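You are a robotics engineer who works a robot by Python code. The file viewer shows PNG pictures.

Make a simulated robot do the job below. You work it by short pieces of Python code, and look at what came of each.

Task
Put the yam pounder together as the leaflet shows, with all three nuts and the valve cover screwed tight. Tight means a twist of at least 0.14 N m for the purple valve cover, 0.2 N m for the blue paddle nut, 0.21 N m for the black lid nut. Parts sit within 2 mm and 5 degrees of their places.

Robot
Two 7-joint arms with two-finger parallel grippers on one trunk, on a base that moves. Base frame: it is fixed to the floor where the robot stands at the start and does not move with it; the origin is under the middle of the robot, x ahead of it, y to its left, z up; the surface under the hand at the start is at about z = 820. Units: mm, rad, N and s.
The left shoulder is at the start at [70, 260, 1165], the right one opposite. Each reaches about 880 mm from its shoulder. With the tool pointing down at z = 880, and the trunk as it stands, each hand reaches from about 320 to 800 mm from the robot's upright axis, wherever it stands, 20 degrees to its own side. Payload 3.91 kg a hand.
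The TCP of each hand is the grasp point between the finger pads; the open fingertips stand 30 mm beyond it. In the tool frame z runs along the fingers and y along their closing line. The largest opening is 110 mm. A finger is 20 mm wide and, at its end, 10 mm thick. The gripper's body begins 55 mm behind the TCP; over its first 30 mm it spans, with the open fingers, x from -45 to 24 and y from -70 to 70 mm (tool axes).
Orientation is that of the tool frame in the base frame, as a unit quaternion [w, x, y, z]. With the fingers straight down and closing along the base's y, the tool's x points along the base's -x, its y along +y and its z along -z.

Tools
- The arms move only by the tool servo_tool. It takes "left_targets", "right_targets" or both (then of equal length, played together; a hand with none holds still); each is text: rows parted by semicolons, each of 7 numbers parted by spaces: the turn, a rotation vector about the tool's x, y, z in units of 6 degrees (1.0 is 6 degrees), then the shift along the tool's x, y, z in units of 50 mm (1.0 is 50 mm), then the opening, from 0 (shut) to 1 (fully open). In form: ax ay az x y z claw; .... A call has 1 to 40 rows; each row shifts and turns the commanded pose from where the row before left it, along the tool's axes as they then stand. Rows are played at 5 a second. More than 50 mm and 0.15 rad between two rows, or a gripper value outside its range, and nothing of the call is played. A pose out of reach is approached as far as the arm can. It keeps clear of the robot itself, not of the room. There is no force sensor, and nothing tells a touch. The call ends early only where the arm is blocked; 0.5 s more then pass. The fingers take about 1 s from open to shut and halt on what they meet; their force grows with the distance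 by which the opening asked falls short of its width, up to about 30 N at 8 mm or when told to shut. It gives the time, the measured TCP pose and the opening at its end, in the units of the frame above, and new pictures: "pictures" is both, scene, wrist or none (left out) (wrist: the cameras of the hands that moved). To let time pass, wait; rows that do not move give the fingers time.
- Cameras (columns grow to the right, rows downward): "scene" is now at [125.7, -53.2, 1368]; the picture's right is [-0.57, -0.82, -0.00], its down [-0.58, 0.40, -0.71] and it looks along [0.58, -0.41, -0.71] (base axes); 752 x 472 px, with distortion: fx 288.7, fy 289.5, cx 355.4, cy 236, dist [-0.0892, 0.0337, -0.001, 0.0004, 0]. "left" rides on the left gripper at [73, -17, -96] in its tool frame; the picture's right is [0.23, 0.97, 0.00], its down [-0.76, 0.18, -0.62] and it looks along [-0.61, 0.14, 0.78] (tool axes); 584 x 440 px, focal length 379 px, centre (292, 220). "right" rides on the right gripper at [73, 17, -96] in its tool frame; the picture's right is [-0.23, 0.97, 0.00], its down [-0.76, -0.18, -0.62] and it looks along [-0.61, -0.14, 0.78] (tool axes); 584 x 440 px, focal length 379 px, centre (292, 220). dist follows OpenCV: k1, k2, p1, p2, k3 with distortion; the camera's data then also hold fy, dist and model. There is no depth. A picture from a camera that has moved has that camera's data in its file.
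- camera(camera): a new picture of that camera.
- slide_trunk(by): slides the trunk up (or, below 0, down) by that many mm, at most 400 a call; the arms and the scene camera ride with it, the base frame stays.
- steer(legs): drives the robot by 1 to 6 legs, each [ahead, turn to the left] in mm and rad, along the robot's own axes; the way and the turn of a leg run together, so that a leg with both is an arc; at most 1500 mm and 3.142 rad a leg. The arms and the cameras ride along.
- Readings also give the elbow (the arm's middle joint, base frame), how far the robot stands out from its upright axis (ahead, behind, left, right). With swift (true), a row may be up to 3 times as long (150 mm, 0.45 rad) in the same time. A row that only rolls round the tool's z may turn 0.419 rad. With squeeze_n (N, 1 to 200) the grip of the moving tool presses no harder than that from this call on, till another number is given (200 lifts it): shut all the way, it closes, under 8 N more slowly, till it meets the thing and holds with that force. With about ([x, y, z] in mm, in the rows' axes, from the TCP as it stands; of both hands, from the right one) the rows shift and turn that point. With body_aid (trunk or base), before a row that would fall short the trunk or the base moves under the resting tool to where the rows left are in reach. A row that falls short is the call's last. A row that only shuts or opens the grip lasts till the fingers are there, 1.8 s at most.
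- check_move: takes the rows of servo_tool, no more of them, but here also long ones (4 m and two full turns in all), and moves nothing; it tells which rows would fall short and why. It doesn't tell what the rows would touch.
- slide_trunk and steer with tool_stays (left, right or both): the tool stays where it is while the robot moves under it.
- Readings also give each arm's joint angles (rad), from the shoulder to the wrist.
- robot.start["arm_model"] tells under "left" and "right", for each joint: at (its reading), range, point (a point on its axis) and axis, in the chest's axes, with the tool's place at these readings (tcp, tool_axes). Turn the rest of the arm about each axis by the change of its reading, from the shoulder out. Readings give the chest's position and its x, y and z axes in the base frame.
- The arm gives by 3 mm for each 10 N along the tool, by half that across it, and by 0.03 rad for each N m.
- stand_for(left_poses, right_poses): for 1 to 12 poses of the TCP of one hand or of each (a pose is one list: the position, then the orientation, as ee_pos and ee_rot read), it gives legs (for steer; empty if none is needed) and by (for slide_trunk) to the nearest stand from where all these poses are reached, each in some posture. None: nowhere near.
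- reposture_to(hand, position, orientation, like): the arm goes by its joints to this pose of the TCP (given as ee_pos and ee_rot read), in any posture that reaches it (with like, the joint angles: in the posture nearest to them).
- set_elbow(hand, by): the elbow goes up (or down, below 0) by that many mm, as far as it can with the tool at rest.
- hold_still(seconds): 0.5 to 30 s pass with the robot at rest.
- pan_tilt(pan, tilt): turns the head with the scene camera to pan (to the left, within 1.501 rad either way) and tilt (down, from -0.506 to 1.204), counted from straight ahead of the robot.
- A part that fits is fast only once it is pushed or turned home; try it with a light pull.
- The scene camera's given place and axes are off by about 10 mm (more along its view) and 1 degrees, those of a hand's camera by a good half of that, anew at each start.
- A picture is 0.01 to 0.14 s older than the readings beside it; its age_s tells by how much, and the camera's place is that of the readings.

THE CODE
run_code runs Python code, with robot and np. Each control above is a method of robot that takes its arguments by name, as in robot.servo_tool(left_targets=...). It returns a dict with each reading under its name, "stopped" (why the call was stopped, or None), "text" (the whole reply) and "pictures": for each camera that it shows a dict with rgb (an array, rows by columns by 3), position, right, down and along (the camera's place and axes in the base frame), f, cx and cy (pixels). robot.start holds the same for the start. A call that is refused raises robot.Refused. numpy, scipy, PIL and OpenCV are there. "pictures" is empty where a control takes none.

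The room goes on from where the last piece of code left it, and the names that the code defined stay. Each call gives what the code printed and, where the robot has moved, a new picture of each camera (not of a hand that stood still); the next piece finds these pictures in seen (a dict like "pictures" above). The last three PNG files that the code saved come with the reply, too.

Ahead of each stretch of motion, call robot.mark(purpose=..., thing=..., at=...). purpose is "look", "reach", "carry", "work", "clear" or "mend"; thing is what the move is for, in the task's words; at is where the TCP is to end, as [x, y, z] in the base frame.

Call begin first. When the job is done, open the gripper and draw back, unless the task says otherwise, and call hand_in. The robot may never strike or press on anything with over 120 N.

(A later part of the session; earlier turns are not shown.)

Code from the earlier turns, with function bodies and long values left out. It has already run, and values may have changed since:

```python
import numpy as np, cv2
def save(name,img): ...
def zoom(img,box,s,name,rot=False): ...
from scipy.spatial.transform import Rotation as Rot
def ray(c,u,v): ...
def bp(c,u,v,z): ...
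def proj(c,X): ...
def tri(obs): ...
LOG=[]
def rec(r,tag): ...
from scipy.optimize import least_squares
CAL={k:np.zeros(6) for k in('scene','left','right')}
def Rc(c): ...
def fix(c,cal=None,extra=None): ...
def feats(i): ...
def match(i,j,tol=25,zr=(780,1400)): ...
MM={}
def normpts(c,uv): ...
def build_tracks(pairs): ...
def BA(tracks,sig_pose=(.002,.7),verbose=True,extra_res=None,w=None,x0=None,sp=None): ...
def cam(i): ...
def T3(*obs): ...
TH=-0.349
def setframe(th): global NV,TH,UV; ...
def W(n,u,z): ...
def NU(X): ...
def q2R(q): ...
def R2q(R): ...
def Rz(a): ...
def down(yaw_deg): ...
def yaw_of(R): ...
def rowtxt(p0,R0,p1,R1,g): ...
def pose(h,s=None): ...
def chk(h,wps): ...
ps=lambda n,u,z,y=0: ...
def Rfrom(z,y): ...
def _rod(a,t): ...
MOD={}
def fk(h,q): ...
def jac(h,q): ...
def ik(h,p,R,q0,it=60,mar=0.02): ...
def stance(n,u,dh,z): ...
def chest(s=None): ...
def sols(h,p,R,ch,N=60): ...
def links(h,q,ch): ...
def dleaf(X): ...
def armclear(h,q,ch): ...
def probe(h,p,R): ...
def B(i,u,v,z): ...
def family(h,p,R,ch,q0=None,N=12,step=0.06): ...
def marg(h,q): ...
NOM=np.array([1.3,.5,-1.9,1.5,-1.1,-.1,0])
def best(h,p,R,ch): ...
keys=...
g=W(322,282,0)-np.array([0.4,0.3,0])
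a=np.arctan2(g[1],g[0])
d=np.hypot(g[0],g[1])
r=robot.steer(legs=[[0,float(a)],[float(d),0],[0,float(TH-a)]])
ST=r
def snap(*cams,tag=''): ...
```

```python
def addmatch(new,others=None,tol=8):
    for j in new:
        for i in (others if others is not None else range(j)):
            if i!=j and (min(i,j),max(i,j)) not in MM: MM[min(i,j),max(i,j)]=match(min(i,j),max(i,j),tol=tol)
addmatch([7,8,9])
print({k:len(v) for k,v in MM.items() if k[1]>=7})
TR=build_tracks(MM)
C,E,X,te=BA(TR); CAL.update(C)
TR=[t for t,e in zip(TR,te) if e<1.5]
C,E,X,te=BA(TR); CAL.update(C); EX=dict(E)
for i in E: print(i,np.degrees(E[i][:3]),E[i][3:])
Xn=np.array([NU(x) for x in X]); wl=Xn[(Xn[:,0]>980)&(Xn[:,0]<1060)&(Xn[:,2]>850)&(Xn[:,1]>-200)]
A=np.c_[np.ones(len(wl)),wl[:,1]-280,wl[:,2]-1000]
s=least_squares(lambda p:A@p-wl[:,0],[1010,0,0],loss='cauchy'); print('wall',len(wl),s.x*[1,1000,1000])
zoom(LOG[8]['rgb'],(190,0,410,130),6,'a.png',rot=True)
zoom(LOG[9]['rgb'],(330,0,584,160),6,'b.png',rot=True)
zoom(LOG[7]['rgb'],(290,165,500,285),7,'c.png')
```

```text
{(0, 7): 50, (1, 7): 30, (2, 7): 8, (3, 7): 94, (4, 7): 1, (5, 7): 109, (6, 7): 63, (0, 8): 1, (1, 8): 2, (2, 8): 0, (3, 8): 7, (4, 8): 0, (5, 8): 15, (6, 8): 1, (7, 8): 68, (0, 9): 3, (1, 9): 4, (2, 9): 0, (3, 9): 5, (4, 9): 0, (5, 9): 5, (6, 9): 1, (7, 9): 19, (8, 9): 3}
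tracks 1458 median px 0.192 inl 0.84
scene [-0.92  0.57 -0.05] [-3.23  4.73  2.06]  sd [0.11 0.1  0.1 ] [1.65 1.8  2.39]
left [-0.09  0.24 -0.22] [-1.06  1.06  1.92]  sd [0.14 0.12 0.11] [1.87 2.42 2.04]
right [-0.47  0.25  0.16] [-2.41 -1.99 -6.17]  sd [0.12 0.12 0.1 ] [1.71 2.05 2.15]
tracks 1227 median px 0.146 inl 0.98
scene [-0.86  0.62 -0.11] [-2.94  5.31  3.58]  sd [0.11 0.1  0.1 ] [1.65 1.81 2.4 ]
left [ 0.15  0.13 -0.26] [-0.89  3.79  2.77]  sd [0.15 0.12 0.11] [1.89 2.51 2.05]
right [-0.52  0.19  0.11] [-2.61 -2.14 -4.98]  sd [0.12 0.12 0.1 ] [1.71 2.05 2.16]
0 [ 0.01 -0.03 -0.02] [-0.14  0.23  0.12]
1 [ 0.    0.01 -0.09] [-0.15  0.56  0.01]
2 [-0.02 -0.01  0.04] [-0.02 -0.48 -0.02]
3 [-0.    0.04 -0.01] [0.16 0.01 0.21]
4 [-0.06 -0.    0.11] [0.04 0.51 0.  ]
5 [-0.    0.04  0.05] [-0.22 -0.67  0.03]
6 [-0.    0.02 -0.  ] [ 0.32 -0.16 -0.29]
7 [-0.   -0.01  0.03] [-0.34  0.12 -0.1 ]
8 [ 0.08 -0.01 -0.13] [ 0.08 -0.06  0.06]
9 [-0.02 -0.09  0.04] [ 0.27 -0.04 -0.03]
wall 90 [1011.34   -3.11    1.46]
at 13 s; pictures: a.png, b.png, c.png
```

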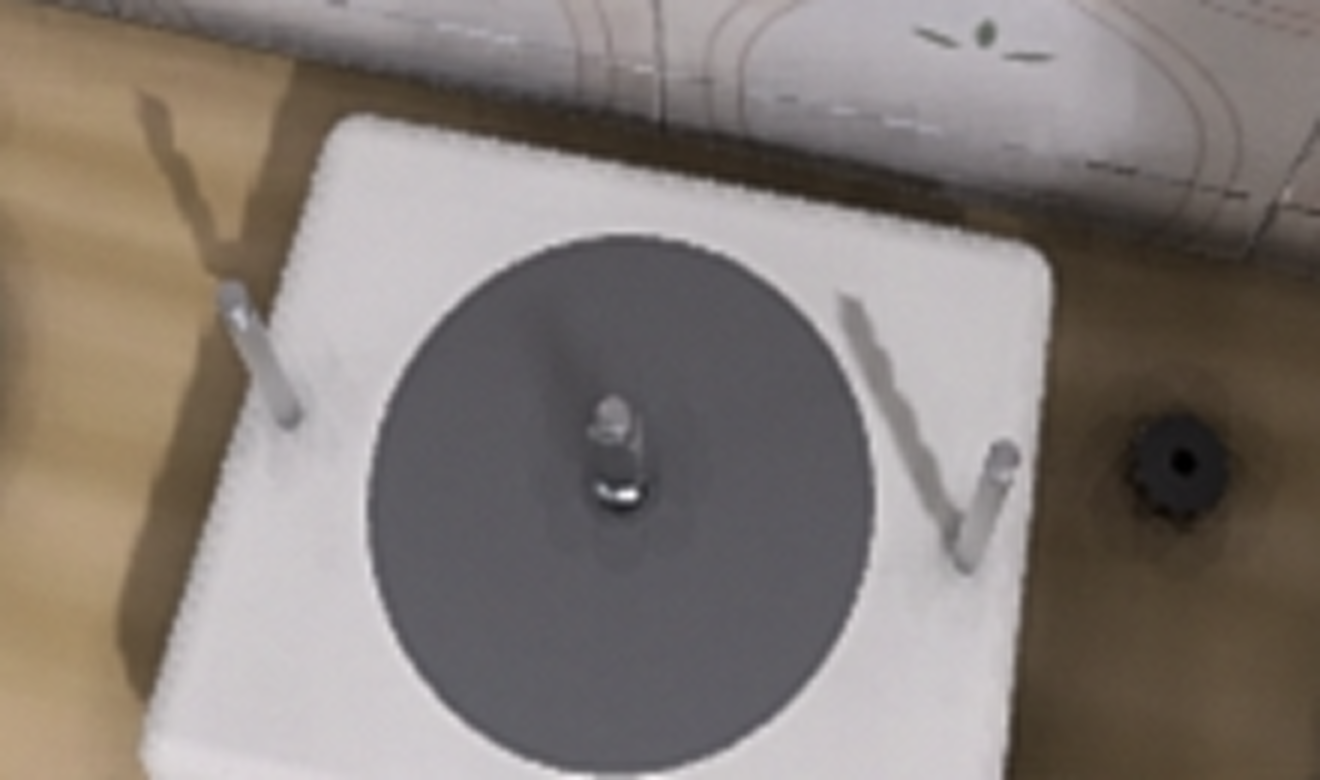

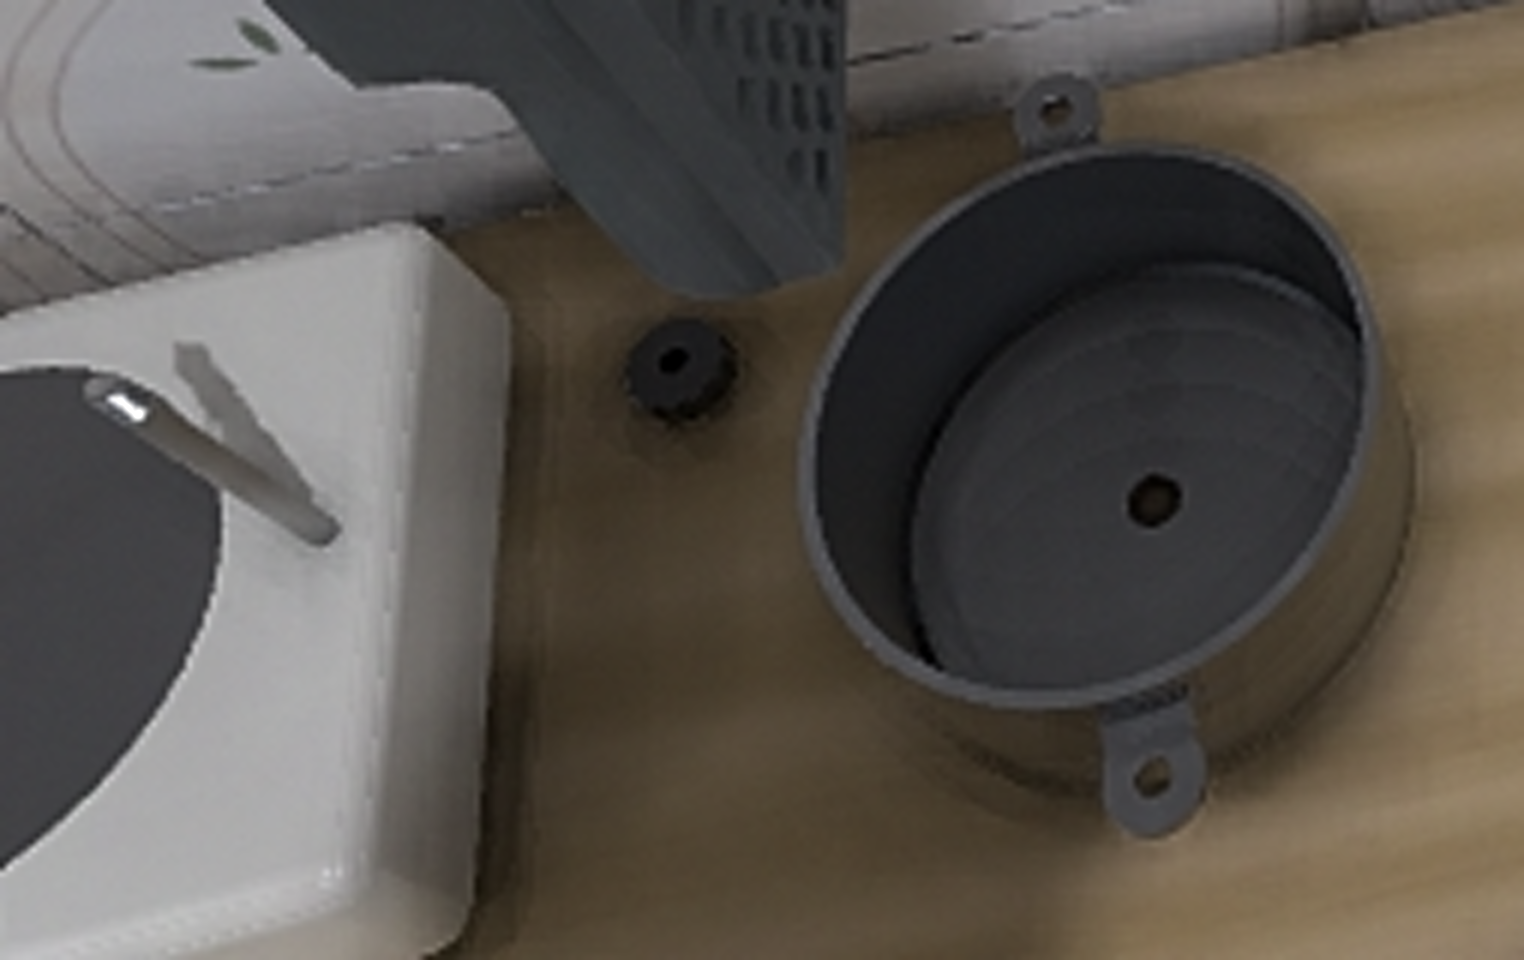

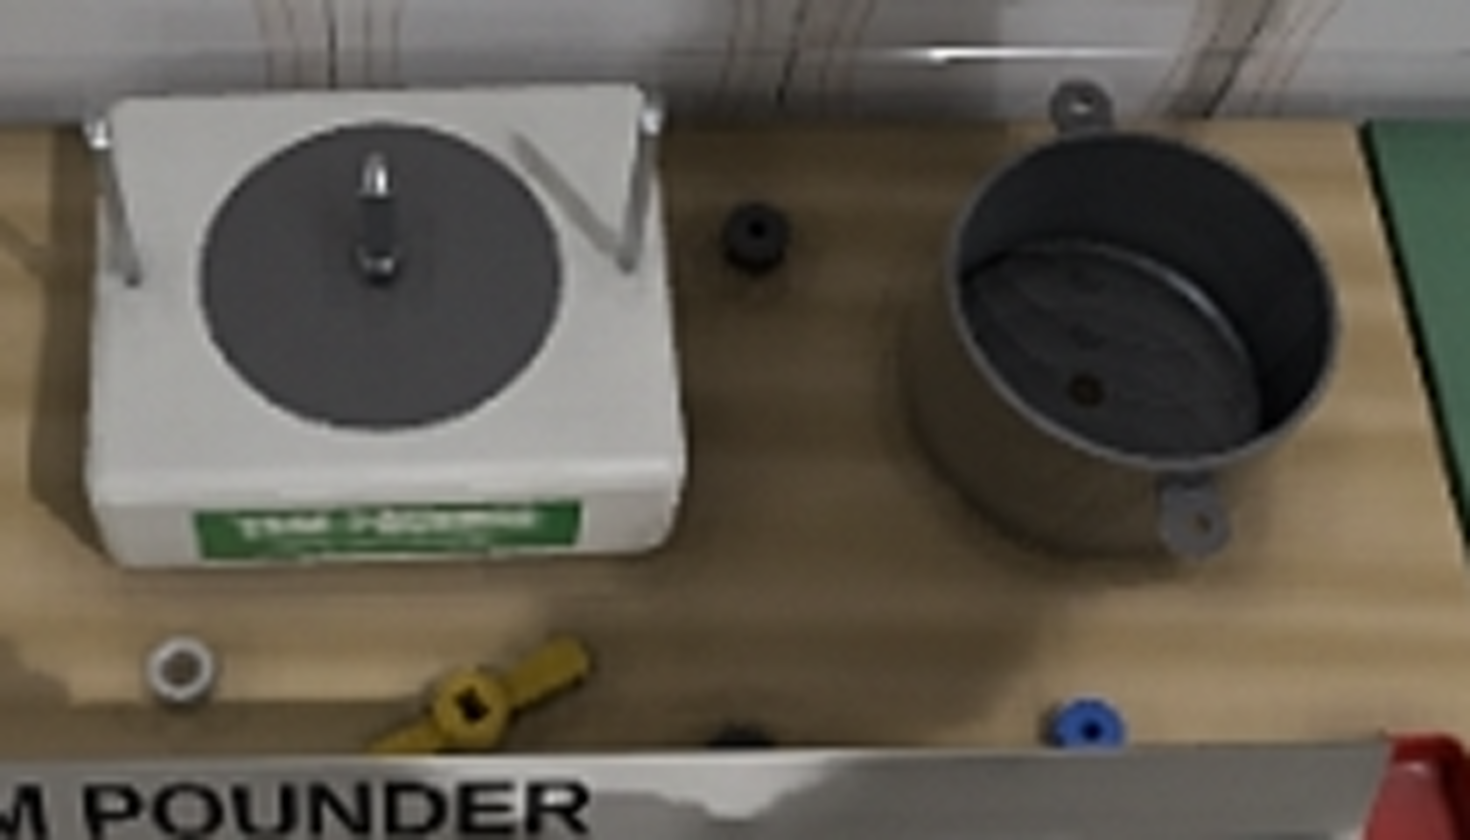

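```python
def Z(i,box,s,rot=False):
    x0,y0,x1,y1=box
    def f(X,Y):
        if rot: X=(x1-x0)*s-1-X; Y=(y1-y0)*s-1-Y
        return (i,x0+(X+.5)/s-.5,y0+(Y+.5)/s-.5)
    return f
a8=Z(8,(190,0,410,130),6,True); b9=Z(9,(330,0,584,160),6,True); c7=Z(7,(290,165,500,285),7); a5=Z(5,(0,0,300,260),5,True); b5=Z(5,(280,0,584,260),5,True); c4=Z(4,(0,0,300,220),4,True); s3=Z(3,(190,170,620,400),3.5)
MAN={}
MAN['studLtop']=[a8(230,294),c7(97,123),b5(1336,66)]
MAN['studLbase']=[a8(290,418),c7(133,278),b5(1348,232),c4(1126,478)]
MAN['studRtop']=[a8(1003,455),c7(652,108),b9(100,392),a5(440,108)]
MAN['studRbase']=[a8(966,562),c7(627,266),b9(325,532),a5(402,270)]
MAN['shafttop']=[a8(613,411),c7(374,160),a5(171,138)]
MAN['nut1']=[a8(1184,461),b9(675,358),c7(757,229),a5(528,265)]
MAN['earfar']=[b9(1056,108),c7(1079,104),s3(858,78)]
MAN['earnear']=[b9(1152,777),c7(1199,521),a5(981,581)]
MAN['bowlhole']=[b9(1154,499),c7(1086,389),a5(855,455)]
MAN['spacer']=[c7(181,666),c4(1021,815)]
for k,v in MAN.items():
    X,e=T3(*v); print(k,NU(X),e)
print('yellow',B(*c7(470,705),834),B(*c7(584,657),826),'blue',B(*c7(1090,730),834),'black2',B(*c7(741,752),836))
for nm,p in dict(FL=(92,470),FR=(683,460),BL=(115,102),BR=(642,87)).items(): print(nm,B(*c7(*p),908))
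for nm,p in dict(FL=(112,566),FR=(665,550)).items(): print(nm,B(*c7(*p),820))
print('rim',[B(*b9(*p),920) for p in((800,450),(1150,145),(1380,370),(1040,708))])
print('leaf',B(7,258.3,274.3,1088),B(7,488.5,270.6,1088))
```

```text
studLtop [ 872.45  178.72 1000.55] [1.2, 1.1, 0.4]
studLbase [871.1  178.95 901.88] [0.7, 0.7, 0.6, 1.9]
studRtop [ 873.69  374.04 1002.49] [1.2, 0.4, 0.9, 1.0]
studRbase [874.1  374.69 899.87] [0.3, 0.5, 0.7, 0.7]
shafttop [873.11 276.39 972.78] [0.2, 0.9, 0.7]
nut1 [932.18 440.36 837.33] [0.5, 0.6, 0.7, 0.3]
earfar [957.07 571.84 893.57] [0.4, 0.3, 0.2]
earnear [759.64 585.29 896.6 ] [0.8, 0.8, 0.3]
bowlhole [858.19 578.81 822.31] [0.7, 1.1, 0.5]
spacer [733.98 195.75 831.64] [0.6, 0.6]
yellow [715.7  309.35 834.  ] [738.19 355.48 826.  ] blue [700.41 552.38 834.  ] black2 [693.78 413.55 836.  ]
FL [782.77 169.35 908.  ]
FR [783.54 389.27 908.  ]
BL [951.49 168.23 908.  ]
BR [955.96 384.57 908.  ]
FL [783.62 164.   820.  ]
FR [787.27 391.69 820.  ]
rim [array([855.87, 505.6 , 920.  ]), array([922.34, 603.26, 920.  ]), array([839.54, 658.38, 920.  ]), array([775.11, 564.15, 920.  ])]
leaf [ 606.59  127.78 1088.  ] [ 605.87  543.24 1088.  ]
at 13 s; pictures: none, as the robot has not moved
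```

```python
np.set_printoptions(precision=2,suppress=True,linewidth=170)
# nominal mounts, from the readings
MNT={}
for h in('left','right'):
    Rs=[];ts=[]
    for c in LOG:
        if c['cam']==h:
            R=q2R(c[h+'_rot']); Rs.append(R.T@Rc(c)); ts.append(R.T@(c['position']-c[h+'_pos']))
    print(h,np.array(ts),[ (Rot.from_matrix(Rs[0].T@x).as_rotvec()*1000).round(1) for x in Rs])
    MNT[h]=(Rot.from_matrix(np.array(Rs)).mean().as_matrix(),np.mean(ts,0)); print(MNT[h][0].T.round(4).tolist())
def toolcam(h,cal=None):
    R,t=MNT[h]; c=dict(cam=h,position=t,right=R[:,0],down=R[:,1],along=R[:,2],f=378.6,cx=292.,cy=220.)
    return fix(c,cal)
def draw(img,box,s,polys=(),pts=(),rot=False,gain=1,name=None):
    x0,y0,x1,y1=box
    c=cv2.resize(img[y0:y1,x0:x1],None,fx=s,fy=s,interpolation=cv2.INTER_CUBIC)
    if gain!=1: c=(255*(c/255.)**(1/gain)).astype(np.uint8)
    c=np.ascontiguousarray(c)
    f=lambda p:((np.atleast_2d(p)-[x0,y0]+.5)*s-.5)
    cols=[(255,255,0),(0,255,255),(255,0,255),(0,255,0),(255,128,0)]
    for k,p in enumerate(polys): cv2.polylines(c,[np.clip(f(p)*16,-1e6,1e6).round().astype(np.int32)],False,cols[k%5],1,cv2.LINE_AA,4)
    for p in pts:
        for q in f(p): cv2.drawMarker(c,tuple(int(round(v)) for v in np.clip(q,-1e5,1e5)),(255,0,0),cv2.MARKER_CROSS,9,1)
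    if rot: c=c[::-1,::-1].copy()
    if name: save(name,c)
    return c
def fingerpolys(h,w):
    c=toolcam(h); return [proj(c,np.array([[10,s*w/2,-30],[10,s*w/2,30],[-10,s*w/2,30],[-10,s*w/2,-30]])) for s in(-1,1)]
im=[]
for h,i in(('right',9),('left',8)):
    ps_=fingerpolys(h,110.1); row=[]
    for p in ps_:
        m=p[1:3].mean(0).astype(int); row.append(draw(LOG[i]['rgb'],(m[0]-60,m[1]-45,m[0]+60,m[1]+55),6,[p],gain=1.4)); print(h,m,p[1:3])
    im.append(np.hstack(row))
save('a.png',np.vstack(im))
```

```text
left [[ 72.83 -16.75 -96.55]
 [ 73.57 -18.41 -96.35]
 [ 74.57 -17.26 -94.65]] [array([0., 0., 0.]), array([ 0.8, -0.4,  2. ]), array([-1.1,  0.9,  0.5])]
[[0.2253, 0.9743, -0.0001], [-0.7607, 0.1758, -0.6248], [-0.6087, 0.1409, 0.7808]]
right [[ 72.2   16.8  -95.9 ]
 [ 71.79  17.9  -95.46]
 [ 72.87  17.73 -95.84]] [array([0., 0., 0.]), array([-0.1, -0.3,  2.3]), array([ 3.4, -2.4, -0.5])]
[[-0.227, 0.9739, -0.0007], [-0.7615, -0.178, -0.6232], [-0.6071, -0.1409, 0.7821]]
right [165 196] [[155.32 176.99]
 [176.1  215.26]]
right [438 140] [[439.13 117.29]
 [438.49 164.49]]
left [144 126] [[144.6  101.13]
 [144.91 152.21]]
left [429 186] [[441.03 166.08]
 [418.39 207.02]]
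at 13 s; pictures: a.png
```

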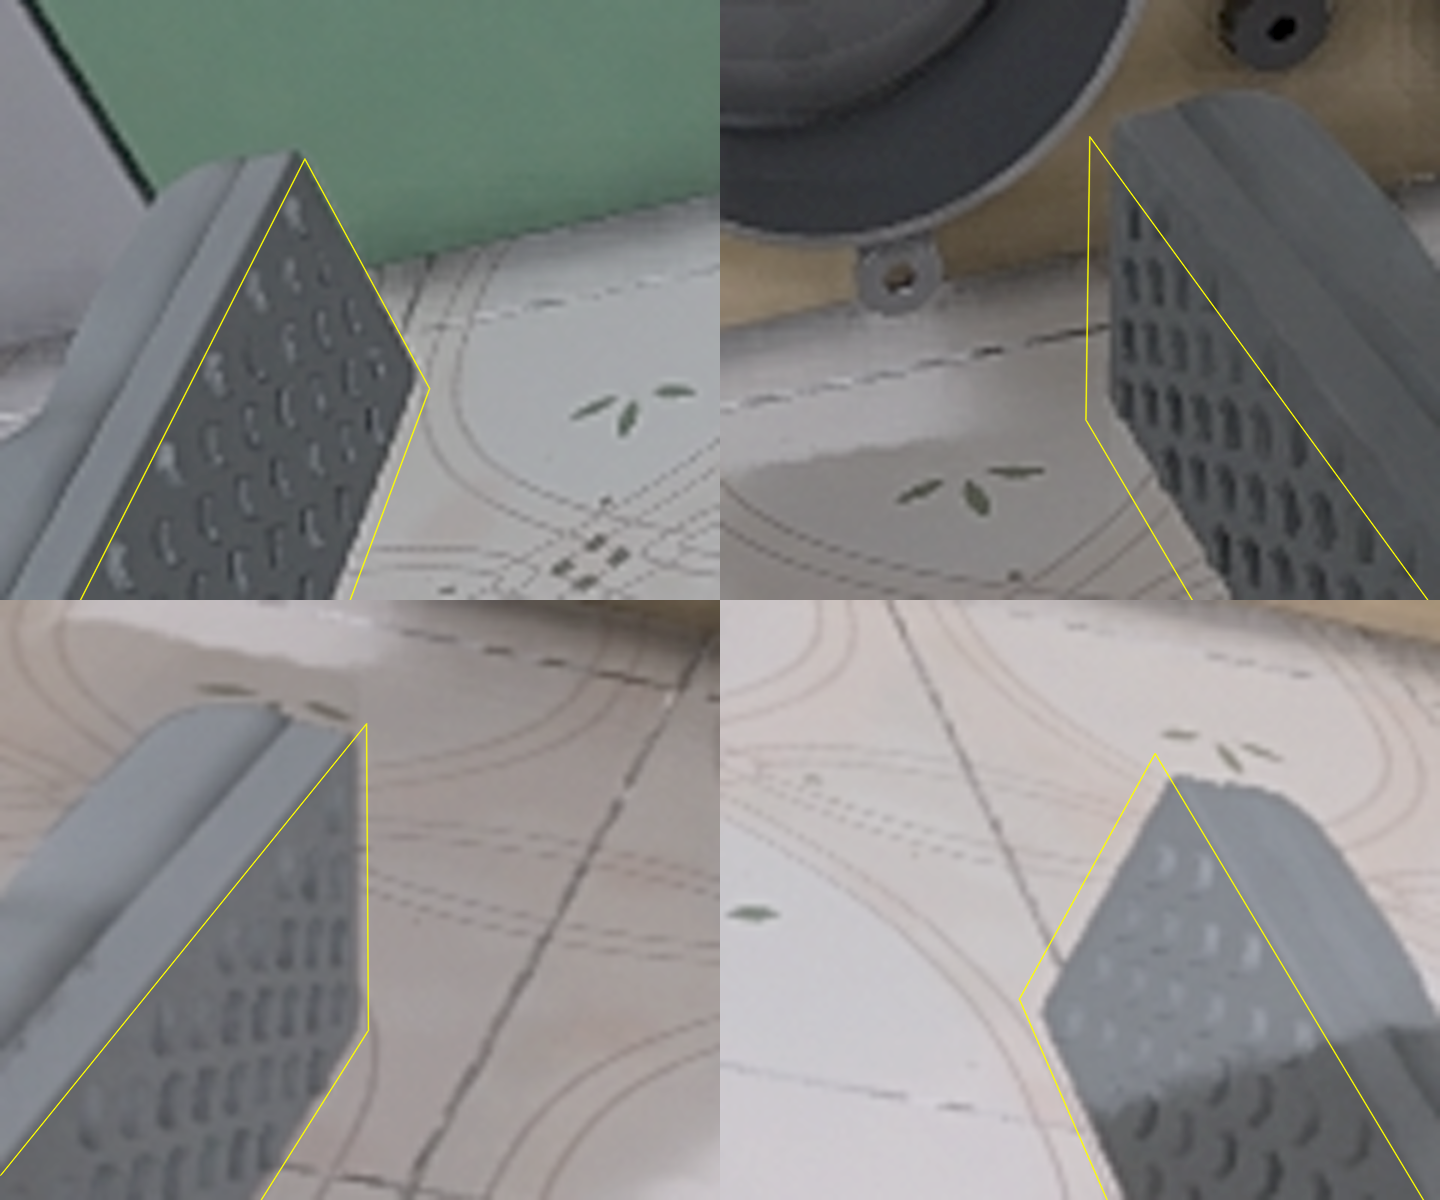

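```python
from scipy.ndimage import map_coordinates, gaussian_filter
az=np.arctan(0.2327); sl=0.624; cl=np.sqrt(1-sl*sl)
for h,s in(('right',1),('left',-1)):
    e=np.array([np.cos(az),s*np.sin(az),0]); al=-sl*e+[0,0,cl]; ri=np.array([-s*np.sin(az),np.cos(az),0]); dn=np.cross(al,ri)
    MNT[h]=(np.array([ri,dn,al]).T,np.array([72.9,s*17.,-95.8]))
FP={'right':[((10,-55,30),(154.1,175.9)),((-10,-55,30),(174.4,213.75)),((10,55,30),(443.1,115.25)),((-10,55,30),(442.4,161.6))],
    'left':[((10,-55,30),(143.1,102.6)),((-10,-55,30),(143.9,151.25)),((10,55,30),(443.9,169.75)),((-10,55,30),(422.4,209.75))]}
def fres(C,X):
    out=[]
    for k,h in((1,'left'),(2,'right')):
        out.append((proj(toolcam(h,C[k]),np.array([a for a,b in FP[h]],float))-np.array([b for a,b in FP[h]])).ravel()/1.0)
    return np.concatenate(out)
def refit(thr=1.5,show=True,**kw):
    global TR,EX
    TR=build_tracks(MM); M=list(MAN.values())
    C,E,X,te=BA(TR+M,extra_res=fres,verbose=False,**kw); CAL.update(C)
    TR=[t for t,e in zip(TR,te) if e<thr]
    C,E,X,te=BA(TR+M,extra_res=fres,verbose=show,**kw); CAL.update(C); EX=dict(E)
    if show:
        print('fingers',fres([C[k] for k in('scene','left','right')],None))
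        for k,x,e in zip(MAN,X[len(TR):],te[len(TR):]): print(k,NU(x),round(e,2))
refit()
def circ(c,r,n=60,R=None,a0=0,a1=360):
    a=np.radians(np.linspace(a0,a1,n)); P=r*(np.cos(a)[:,None]*NV+np.sin(a)[:,None]*UV)
    if R is not None: P=P@R.T
    return np.array(c)+P
_SM={}
def smooth(i):
    if i not in _SM: _SM[i]=gaussian_filter(LOG[i]['rgb'].astype(float),(0.6,0.6,0))
    return _SM[i]
def edges(i,uv,nrm,rng,pol=None):
    t=np.arange(-rng,rng+.01,.25); Pp=uv[:,None,:]+t[None,:,None]*nrm[:,None,:]; im=smooth(i)
    v=np.stack([map_coordinates(im[...,k],[Pp[...,1],Pp[...,0]],order=3,prefilter=False,mode='nearest') for k in range(3)],-1)
    g=np.gradient(v,axis=1)*4
    g=np.linalg.norm(g,axis=-1) if pol is None else g@np.array(pol,float)
    g=g*np.exp(-.5*(t/(rng*1.2))**2)
    k=np.clip(g.argmax(1),1,len(t)-2); r_=np.arange(len(k)); a,b,c=g[r_,k-1],g[r_,k],g[r_,k+1]
    off=t[k]+.25*np.clip(.5*(a-c)/(a-2*b+c-1e-9),-1,1)
    H,Wd=im.shape[:2]; ok=(k>1)&(k<len(t)-2)&(uv[:,0]>3)&(uv[:,0]<Wd-4)&(uv[:,1]>3)&(uv[:,1]<H-4)
    return uv+off[:,None]*nrm,np.where(ok,b,0)
def fitmodel(model,p0,rngs=(4,2.5,1.5),thr=3,prior=None,quiet=False):
    # model(p) -> list of (picture index, camera, 3D polyline, polarity or None)
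    p=np.array(p0,float)
    def pr(p): return [proj(c,P) for i,c,P,pol in model(p)]
    for rng in rngs:
        obs=[]
        for (i,c,P,pol),uv in zip(model(p),pr(p)):
            tn=np.gradient(uv,axis=0); nr=np.c_[tn[:,1],-tn[:,0]]; nr/=np.linalg.norm(nr,axis=1)[:,None]+1e-12
            if pol is not None and len(P)>2:
                # normal made to point out of the curve
                cr=np.cross(np.diff(uv,axis=0)[:-1],np.diff(uv,axis=0)[1:]).sum()
                if cr<0: nr=-nr
            e,s=edges(i,uv,nr,rng,pol); obs.append((e,nr,s>thr))
        def res(q):
            out=[(((uv-e)*nr).sum(1))[ok] for uv,(e,nr,ok) in zip(pr(q),obs)]
            if prior is not None: out.append(.3*(q-np.array(p0))/np.array(prior))
            return np.concatenate(out)
        s=least_squares(res,p,loss='cauchy',f_scale=.4); p=s.x
    if not quiet:
        try: sd=np.sqrt(np.diag(np.linalg.inv(s.jac.T@s.jac)))*.3
        except Exception: sd=None
        print('fit',p,'n',len(s.fun),'med',np.median(np.abs(s.fun)).round(2),'sd',sd)
    return p
def showfit(model,p,name,s=None,pad=15,gain=1.3,size=700):
    by={}
    for i,c,P,pol in model(p): by.setdefault(i,[]).append(proj(c,P))
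    ims=[]
    for i,ps_ in by.items():
        a=np.vstack(ps_); H,Wd=LOG[i]['rgb'].shape[:2]
        x0,y0=np.clip(a.min(0)-pad,0,[Wd-20,H-20]).astype(int); x1,y1=np.clip(a.max(0)+pad,[x0+20,y0+20],[Wd,H]).astype(int)
        sc=max(1,int(size/max(x1-x0,y1-y0))); im=draw(LOG[i]['rgb'],(x0,y0,x1,y1),sc,ps_,gain=gain)
        o=np.zeros((size,size,3),np.uint8); o[:im.shape[0],:im.shape[1]]=im[:size,:size]; cv2.putText(o,'%d (%d,%d) x%d'%(i,x0,y0,sc),(5,size-8),0,.6,(255,255,255),1); ims.append(o)
    if len(ims)>2 and len(ims)%2: ims.append(np.zeros_like(ims[0]))
    save(name,np.hstack(ims) if len(ims)<=2 else np.vstack([np.hstack(ims[:len(ims)//2]),np.hstack(ims[len(ims)//2:])]))
def rim(p): return [(i,cam(i),circ(W(p[0],p[1],p[2]),p[3],90),[1/3]*3) for i in(7,9)]+[(5,cam(5),circ(W(p[0],p[1],p[2]),p[3],50,a0=20,a1=200),[1/3]*3)]
p=fitmodel(rim,[858.3,578.6,906,74],rngs=(6,4,2,1.5)); showfit(rim,p,'a.png')
```

```text
tracks 1236 median px 0.146 inl 0.98
scene [-0.82  0.62 -0.13] [-2.77  5.34  6.4 ]  sd [0.1  0.09 0.09] [0.69 0.87 0.72]
left [ 0.03  0.08 -0.34] [-1.51  1.97  4.65]  sd [0.13 0.11 0.09] [0.35 0.38 0.43]
right [-0.56  0.2   0.11] [-2.38 -1.72 -2.08]  sd [0.12 0.1  0.08] [0.35 0.37 0.45]
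fingers [ 0.14 -1.   -0.31  2.24  0.73 -1.46 -1.17 -0.09  0.05 -0.57  0.96  0.54 -0.   -0.66 -0.34  1.22]
studLtop [874.35 178.54 998.89] 0.57
studLbase [872.92 179.21 900.42] 0.76
studRtop [ 876.17  374.06 1000.45] 0.64
studRbase [876.7  374.9  897.37] 0.34
shafttop [875.15 276.51 970.48] 0.43
nut1 [935.01 440.6  834.63] 0.23
earfar [959.78 572.21 891.16] 0.1
earnear [762.03 585.56 894.06] 0.3
bowlhole [860.74 579.07 819.68] 0.37
spacer [735.17 196.   830.19] 0.45
fit [859.52 579.23 902.89  74.72] n 230 med 0.15 sd [0.13 0.07 0.21 0.06]
at 13 s; pictures: a.png
```

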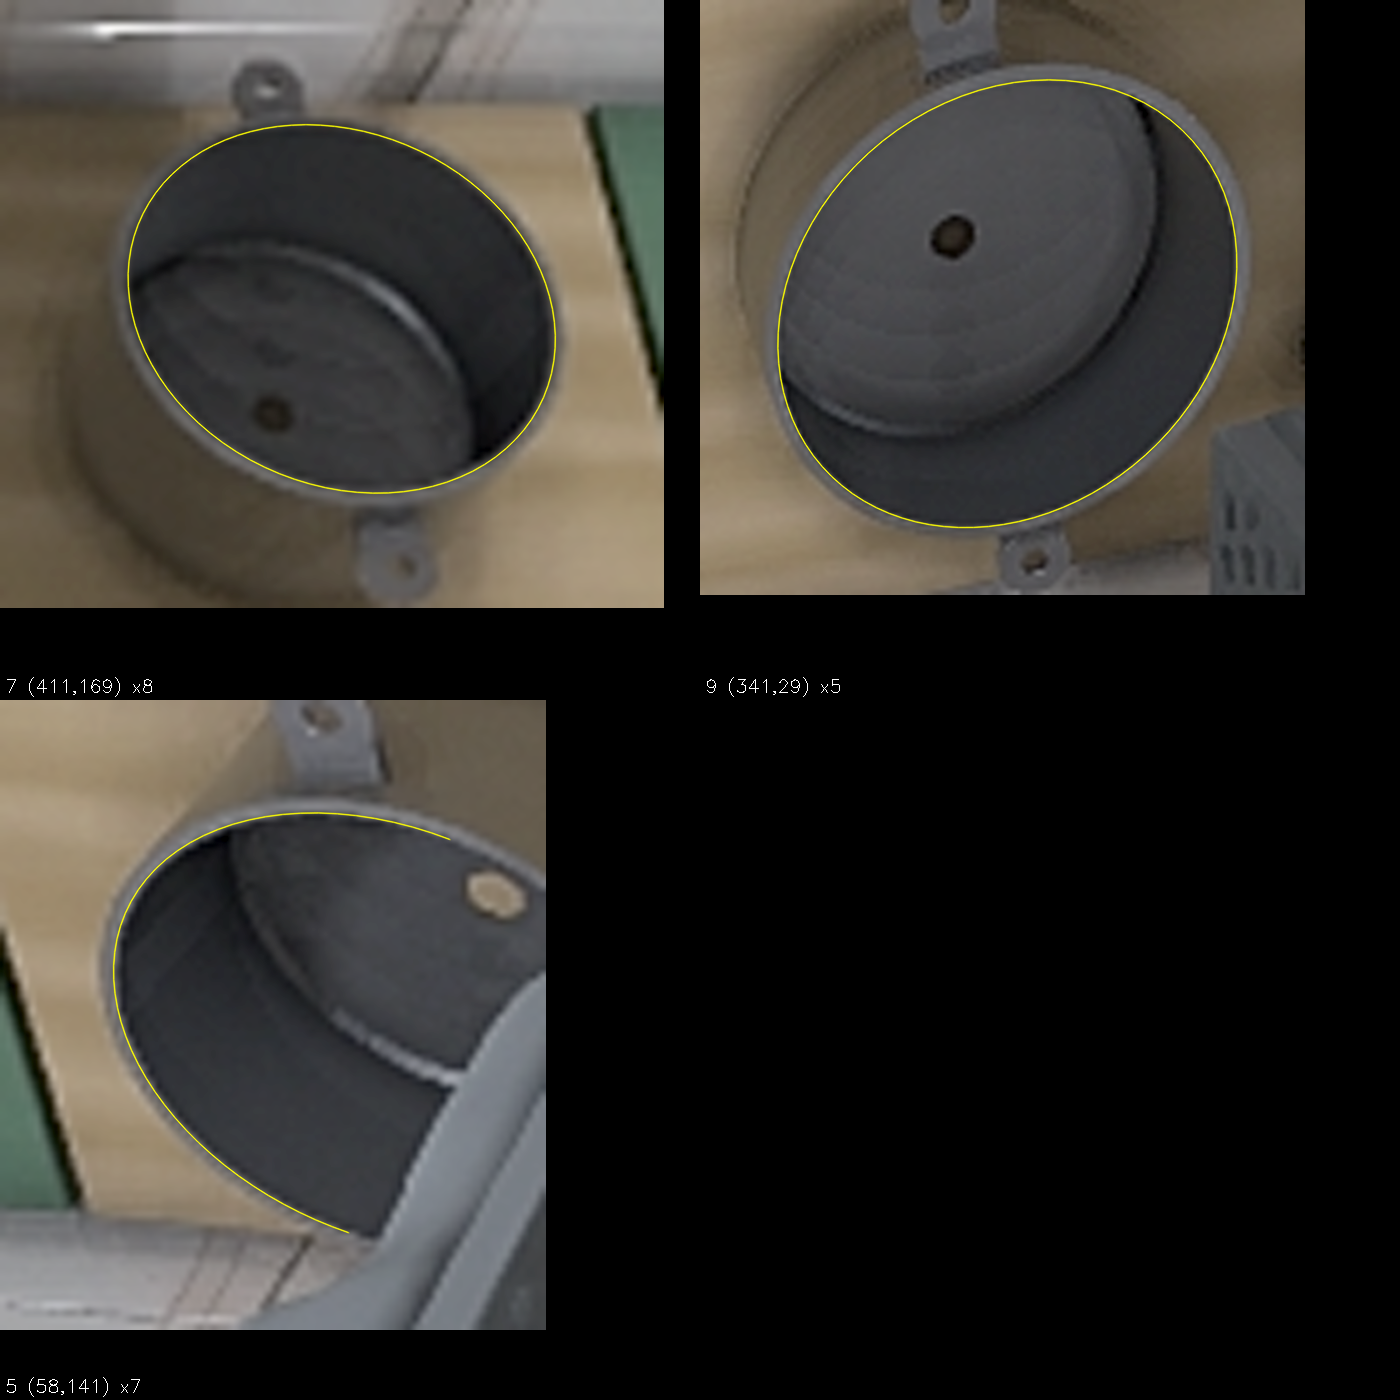

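```python
ch=chest()
qR=np.array(ST['right_joint angles']); qL=np.array(ST['left_joint angles'])
bR=best('right',W(854,502,1100),down(3.9),ch); bL=best('left',W(800,60,1200),down(-90),ch)
print(bR);print(bL)
for h,q0,b in(('right',qR,bR),('left',qL,bL)):
    q1=b[2].copy()
    if h=='right' and q1[6]<0: q1[6]+=2*np.pi
    for t in np.linspace(0,1,9):
        q=q0+(q1-q0)*t; L=links(h,q,ch); R=ch[1]@fk(h,q)[1]
        print(h,round(t,2),'tcp',NU(L[7]).round(),'elb',NU(L[3]).round(),'tilt',np.degrees(np.arccos(-R[2,2])).round())
print(chk('right',[(W(854,502,1100),down(3.9))])['text'])
print(chk('left',[(W(785,240,1400),down(90)),(W(790,150,1300),down(180)),(W(800,60,1200),down(270))])['text'])
```

```text
(np.float64(0.4), 286, array([ 1.82,  0.38, -2.17,  1.71, -1.04,  0.16,  2.79]), array([ 739.,  677., 1477.]))
(np.float64(0.37), 318, array([ 2.1 ,  0.55, -2.17,  2.06, -1.1 ,  0.26,  1.45]), array([ 700., -136., 1559.]))
right 0.0 tcp [ 664.  717. 1427.] elb [ 411.  779. 1709.] tilt 0.0
right 0.12 tcp [ 653.  785. 1384.] elb [ 359.  856. 1634.] tilt 15.0
right 0.25 tcp [ 659.  808. 1309.] elb [ 347.  908. 1537.] tilt 28.0
right 0.38 tcp [ 689.  777. 1227.] elb [ 381.  932. 1442.] tilt 38.0
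right 0.5 tcp [ 729.  704. 1162.] elb [ 452.  927. 1371.] tilt 44.0
right 0.62 tcp [ 763.  614. 1121.] elb [ 544.  894. 1340.] tilt 43.0
right 0.75 tcp [ 786.  537. 1097.] elb [ 634.  837. 1353.] tilt 36.0
right 0.88 tcp [ 810.  497. 1086.] elb [ 704.  763. 1403.] tilt 21.0
code19:12: RuntimeWarning: invalid value encountered in arccos
  print(h,round(t,2),'tcp',NU(L[7]).round(),'elb',NU(L[3]).round(),'tilt',np.degrees(np.arccos(-R[2,2])).round())
right 1.0 tcp [ 854.  502. 1100.] elb [ 739.  677. 1477.] tilt nan
left 0.0 tcp [ 778.  320. 1489.] elb [ 568.  122. 1732.] tilt 0.0
left 0.12 tcp [ 800.  288. 1459.] elb [ 596.   89. 1724.] tilt 1.0
left 0.25 tcp [ 816.  256. 1425.] elb [ 622.   56. 1710.] tilt 2.0
left 0.38 tcp [ 827.  223. 1389.] elb [ 645.   23. 1693.] tilt 3.0
left 0.5 tcp [ 833.  189. 1351.] elb [ 665.  -10. 1671.] tilt 3.0
left 0.62 tcp [ 833.  156. 1312.] elb [ 680.  -42. 1646.] tilt 2.0
left 0.75 tcp [ 827.  123. 1273.] elb [ 692.  -74. 1619.] tilt 2.0
left 0.88 tcp [ 816.   91. 1236.] elb [ 698. -106. 1589.] tilt 1.0
left 1.0 tcp [ 800.   60. 1200.] elb [ 700. -136. 1559.] tilt nan
right hand would fall short: row 1 (row 1: joint 1, 2 at its end (1 is at the shoulder); short by 102.0 mm and 0.017 rad; another posture of the arm reaches the last pose; with body_aid the robot looks for a place from which the rows are in reach)
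every row is in reach
at 13 s; pictures: scene
```

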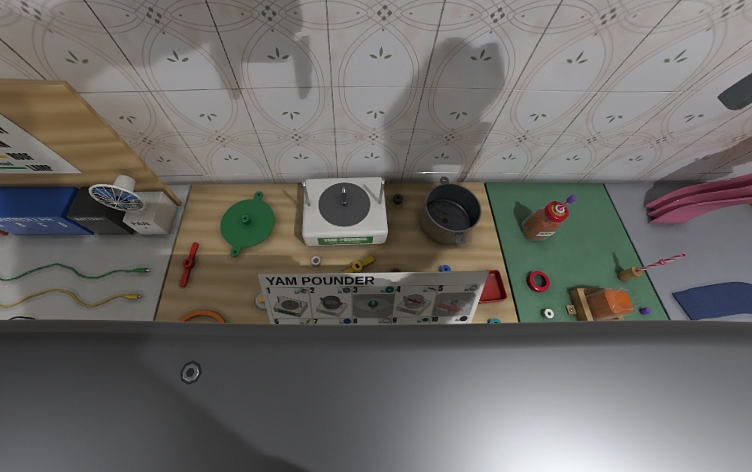

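```python
CMD={h:list(pose(h))+[1.0] for h in('left','right')}
def rep(r,hs=('left','right')):
    for h in hs:
        p,R=pose(h,r); pc,Rcm,g=CMD[h]
        print(h,'nuz',NU(p),'yaw %.2f'%yaw_of(R),'w',r[h+'_width'],'| err nuz',NU(p-pc),'rot(mrad)',NU(Rot.from_matrix(R@Rcm.T).as_rotvec()*1000).round(1),'| q',np.array(r[h+'_joint angles']),'elb',NU(r[h+'_elbow']).round())
    print('clock',r['clock'],'chest z',r['chest position'][2],'stopped',r['stopped'])
def mark(purpose,thing,p): robot.mark(purpose=purpose,thing=thing,at=[float(v) for v in p])
p1=W(785,502,1110);R1=down(3.9)
b=best('right',p1,R1,chest()); print(b)
mark('reach','bowl',p1)
r=robot.reposture_to(hand='right',position=[float(v) for v in p1],orientation=R2q(R1),like=[float(v) for v in b[2]]); ST=r
CMD['right']=[p1,R1,1.0]; rep(r); print(r['text'][:200])
print(snap('right','scene',tag='above bowl'))
```

```text
(np.float64(0.34), 236, array([ 1.82,  0.47, -2.07,  2.01, -1.13,  0.04,  2.98]), array([ 727.,  707., 1475.]))
Traceback (most recent call last):
  File "code20", line 12, in <module>
    r=robot.reposture_to(hand='right',position=[float(v) for v in p1],orientation=R2q(R1),like=[float(v) for v in b[2]]); ST=r
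Refused: it found no way there; nothing moved
at 13 s; pictures: scene
```

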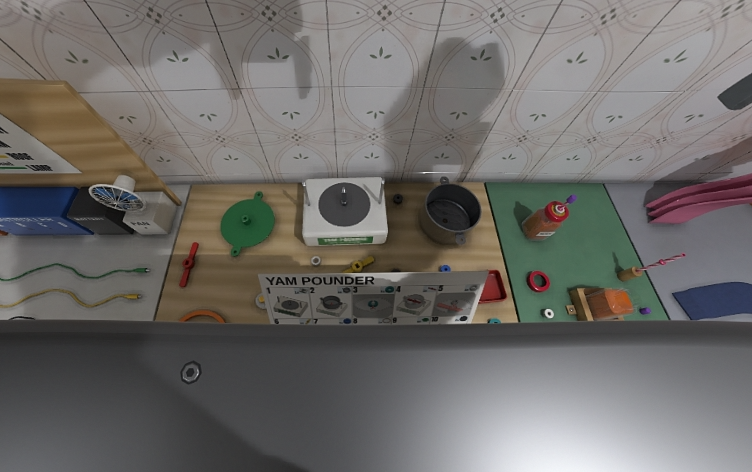

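```python
def devi(h,q0,q1,ch):
    L=np.array([links(h,q0+(q1-q0)*t,ch)[7] for t in np.linspace(0,1,21)]); a,b=L[0],L[-1]; d=b-a
    t=np.clip((L-a)@d/(d@d),0,1); return np.linalg.norm(L-a-t[:,None]*d,axis=1).max().round(),(min(a[2],b[2])-L[:,2].min()).round(),dleaf(L).min().round()
ch=chest()
for p,y in(((785,502,1110),3.9),((800,540,1150),15),((810,600,1200),15),((800,620,1150),15),((790,580,1120),20),((780,660,1200),10)):
    q0=NOM.copy();q0[6]=2.5
    F=family('right',W(*p),down(y),ch,q0); F=sorted(F,key=lambda q:q[0])
    print(p,y)
    for q in F[::max(1,len(F)//4)]: print('   ',q,round(marg('right',q),2),devi('right',qR,q,ch))
```

```text
(785, 502, 1110) 3.9
    [ 1.59  0.53 -1.71  1.98 -1.44 -0.03  2.93] 0.02 (np.float64(168.0), np.float64(6.0), np.float64(140.0))
    [ 1.65  0.52 -1.8   1.99 -1.37 -0.02  2.94] 0.09 (np.float64(165.0), np.float64(6.0), np.float64(139.0))
    [ 1.7   0.51 -1.88  2.   -1.3   0.    2.95] 0.16 (np.float64(161.0), np.float64(6.0), np.float64(138.0))
    [ 1.75  0.5  -1.96  2.   -1.23  0.02  2.96] 0.23 (np.float64(158.0), np.float64(5.0), np.float64(137.0))
    [ 1.79  0.48 -2.04  2.01 -1.16  0.03  2.97] 0.3 (np.float64(155.0), np.float64(5.0), np.float64(136.0))
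(800, 540, 1150) 15
    [ 1.72  0.61 -1.77  1.97 -1.42  0.07  2.64] 0.04 (np.float64(161.0), np.float64(13.0), np.float64(161.0))
    [ 1.85  0.58 -1.97  1.98 -1.26  0.12  2.66] 0.21 (np.float64(153.0), np.float64(12.0), np.float64(156.0))
    [ 1.97  0.53 -2.17  2.   -1.08  0.15  2.69] 0.39 (np.float64(147.0), np.float64(13.0), np.float64(152.0))
    [ 2.07  0.46 -2.36  2.01 -0.9   0.19  2.73] 0.2 (np.float64(138.0), np.float64(15.0), np.float64(150.0))
(810, 600, 1200) 15
    [ 1.88  0.73 -1.83  1.93 -1.45  0.2   2.47] 0.02 (np.float64(156.0), np.float64(26.0), np.float64(193.0))
    [ 1.98  0.71 -2.    1.95 -1.32  0.23  2.49] 0.15 (np.float64(151.0), np.float64(26.0), np.float64(185.0))
    [ 2.08  0.67 -2.16  1.96 -1.19  0.26  2.51] 0.28 (np.float64(146.0), np.float64(28.0), np.float64(178.0))
    [ 2.16  0.62 -2.32  1.97 -1.04  0.3   2.54] 0.24 (np.float64(141.0), np.float64(30.0), np.float64(172.0))
    [ 2.24  0.55 -2.48  1.98 -0.9   0.32  2.57] 0.09 (np.float64(135.0), np.float64(33.0), np.float64(165.0))
(800, 620, 1150) 15
    [ 1.75  0.8  -1.81  1.95 -1.42  0.08  2.43] 0.05 (np.float64(157.0), np.float64(14.0), np.float64(182.0))
    [ 1.86  0.77 -1.99  1.96 -1.3   0.11  2.45] 0.17 (np.float64(152.0), np.float64(16.0), np.float64(173.0))
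    [ 1.96  0.74 -2.16  1.97 -1.17  0.14  2.47] 0.29 (np.float64(147.0), np.float64(18.0), np.float64(164.0))
    [ 2.05  0.68 -2.32  1.98 -1.04  0.17  2.49] 0.25 (np.float64(141.0), np.float64(21.0), np.float64(155.0))
    [ 2.13  0.62 -2.48  1.99 -0.89  0.2   2.52] 0.09 (np.float64(135.0), np.float64(24.0), np.float64(147.0))
(790, 580, 1120) 20
    [ 1.64  0.72 -1.74  1.98 -1.43 -0.01  2.46] 0.03 (np.float64(161.0), np.float64(8.0), np.float64(159.0))
    [ 1.77  0.7  -1.95  2.   -1.28  0.03  2.48] 0.19 (np.float64(154.0), np.float64(9.0), np.float64(151.0))
    [ 1.89  0.65 -2.16  2.01 -1.11  0.07  2.51] 0.35 (np.float64(148.0), np.float64(11.0), np.float64(142.0))
    [ 2.    0.58 -2.36  2.02 -0.94  0.1   2.54] 0.21 (np.float64(139.0), np.float64(14.0), np.float64(135.0))
(780, 660, 1200) 10
    [ 1.94  0.9  -1.9   2.02 -1.45  0.19  2.47] 0.02 (np.float64(148.0), np.float64(24.0), np.float64(196.0))
    [ 2.05  0.87 -2.07  2.03 -1.33  0.22  2.48] 0.14 (np.float64(145.0), np.float64(26.0), np.float64(187.0))
    [ 2.15  0.83 -2.24  2.04 -1.21  0.24  2.5 ] 0.26 (np.float64(141.0), np.float64(29.0), np.float64(177.0))
    [ 2.24  0.78 -2.41  2.04 -1.07  0.27  2.51] 0.16 (np.float64(135.0), np.float64(32.0), np.float64(166.0))
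at 13 s; pictures: none, as the robot has not moved
```

```python
p1=W(800,545,1130);R1=down(14)
q0=NOM.copy();q0[6]=2.5
F=family('right',p1,R1,chest(),q0); q=max(F,key=lambda q:marg('right',q)); print(q,devi('right',qR,q,chest()))
mark('reach','bowl',p1)
r=robot.reposture_to(hand='right',position=[float(v) for v in p1],orientation=R2q(R1),like=[float(v) for v in q]); ST=r
CMD['right']=[p1,R1,1.0]; rep(r); print(r['text'][:200])
print(snap('right','scene',tag='above bowl'))
```

```text
[ 1.93  0.54 -2.19  1.99 -1.06  0.12  2.69] (np.float64(148.0), np.float64(11.0), np.float64(146.0))
Traceback (most recent call last):
  File "code22", line 6, in <module>
    r=robot.reposture_to(hand='right',position=[float(v) for v in p1],orientation=R2q(R1),like=[float(v) for v in q]); ST=r
Refused: it found no way there; nothing moved
at 13 s; pictures: scene
```

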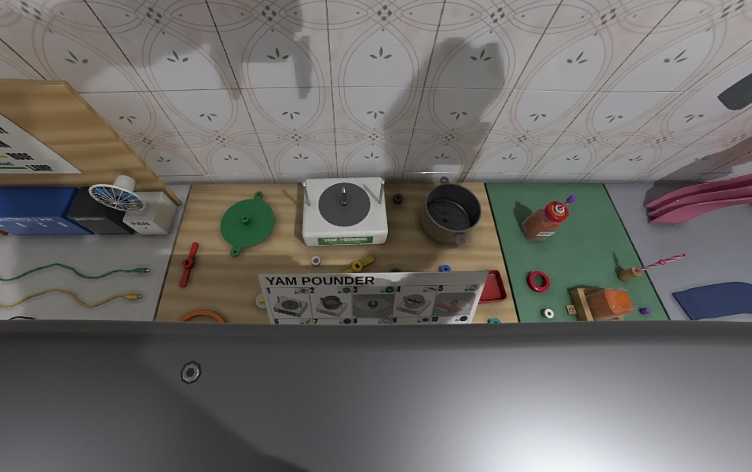

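```python
for via in([(640,720,1150)],[(620,720,1050)],[(650,760,1000)],[(600,700,950)],[(680,720,1100),(740,660,1020)],[(700,760,1200),(760,700,1050)],[(560,680,1000)]):
    t=chk('right',[(W(*v),down(4)) for v in via]+[(W(820,545,1030),down(4)),(W(854,502,890),down(4)),(W(854,502,1080),down(4)),(W(798,276,1080),down(90)),(W(798,276,970),down(90))])['text']
    print(via,t[:170])
```

```text
[(640, 720, 1150)] right hand would fall short: row 2, 3, 4, 5, 6 (row 2: joint 1, 2 at its end (1 is at the shoulder); short by 99.0 mm and 0.0 rad; another posture of the arm reaches the 
[(620, 720, 1050)] right hand would fall short: row 2, 3, 4, 5, 6 (row 2: joint 1, 2 at its end (1 is at the shoulder); short by 139.0 mm and 0.0 rad; another posture of the arm reaches the
[(650, 760, 1000)] right hand would fall short: row 2, 3, 4, 5, 6 (row 2: joint 1, 2 at its end (1 is at the shoulder); short by 207.0 mm and 0.0 rad; another posture of the arm reaches the
[(600, 700, 950)] right hand would fall short: row 1, 2, 3, 4, 5, 6 (row 1: joint 1 at its end (1 is at the shoulder); short by 66.0 mm and 0.017 rad; another posture of the arm reaches th
[(680, 720, 1100), (740, 660, 1020)] right hand would fall short: row 2, 3, 4, 5, 6, 7 (row 2: joint 1, 2 at its end (1 is at the shoulder); short by 13.0 mm and 0.0 rad; another posture of the arm reaches t
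[(700, 760, 1200), (760, 700, 1050)] right hand would fall short: row 3, 4, 5, 6, 7 (row 3: joint 1, 2 at its end (1 is at the shoulder); short by 123.0 mm and 0.0 rad; another posture of the arm reaches the
[(560, 680, 1000)] right hand would fall short: row 1, 2, 3, 4, 5, 6 (row 1: joint 2, 4 at its end (1 is at the shoulder); short by 268.0 mm and 0.052 rad; another posture of the arm reache
at 13 s; pictures: scene
```

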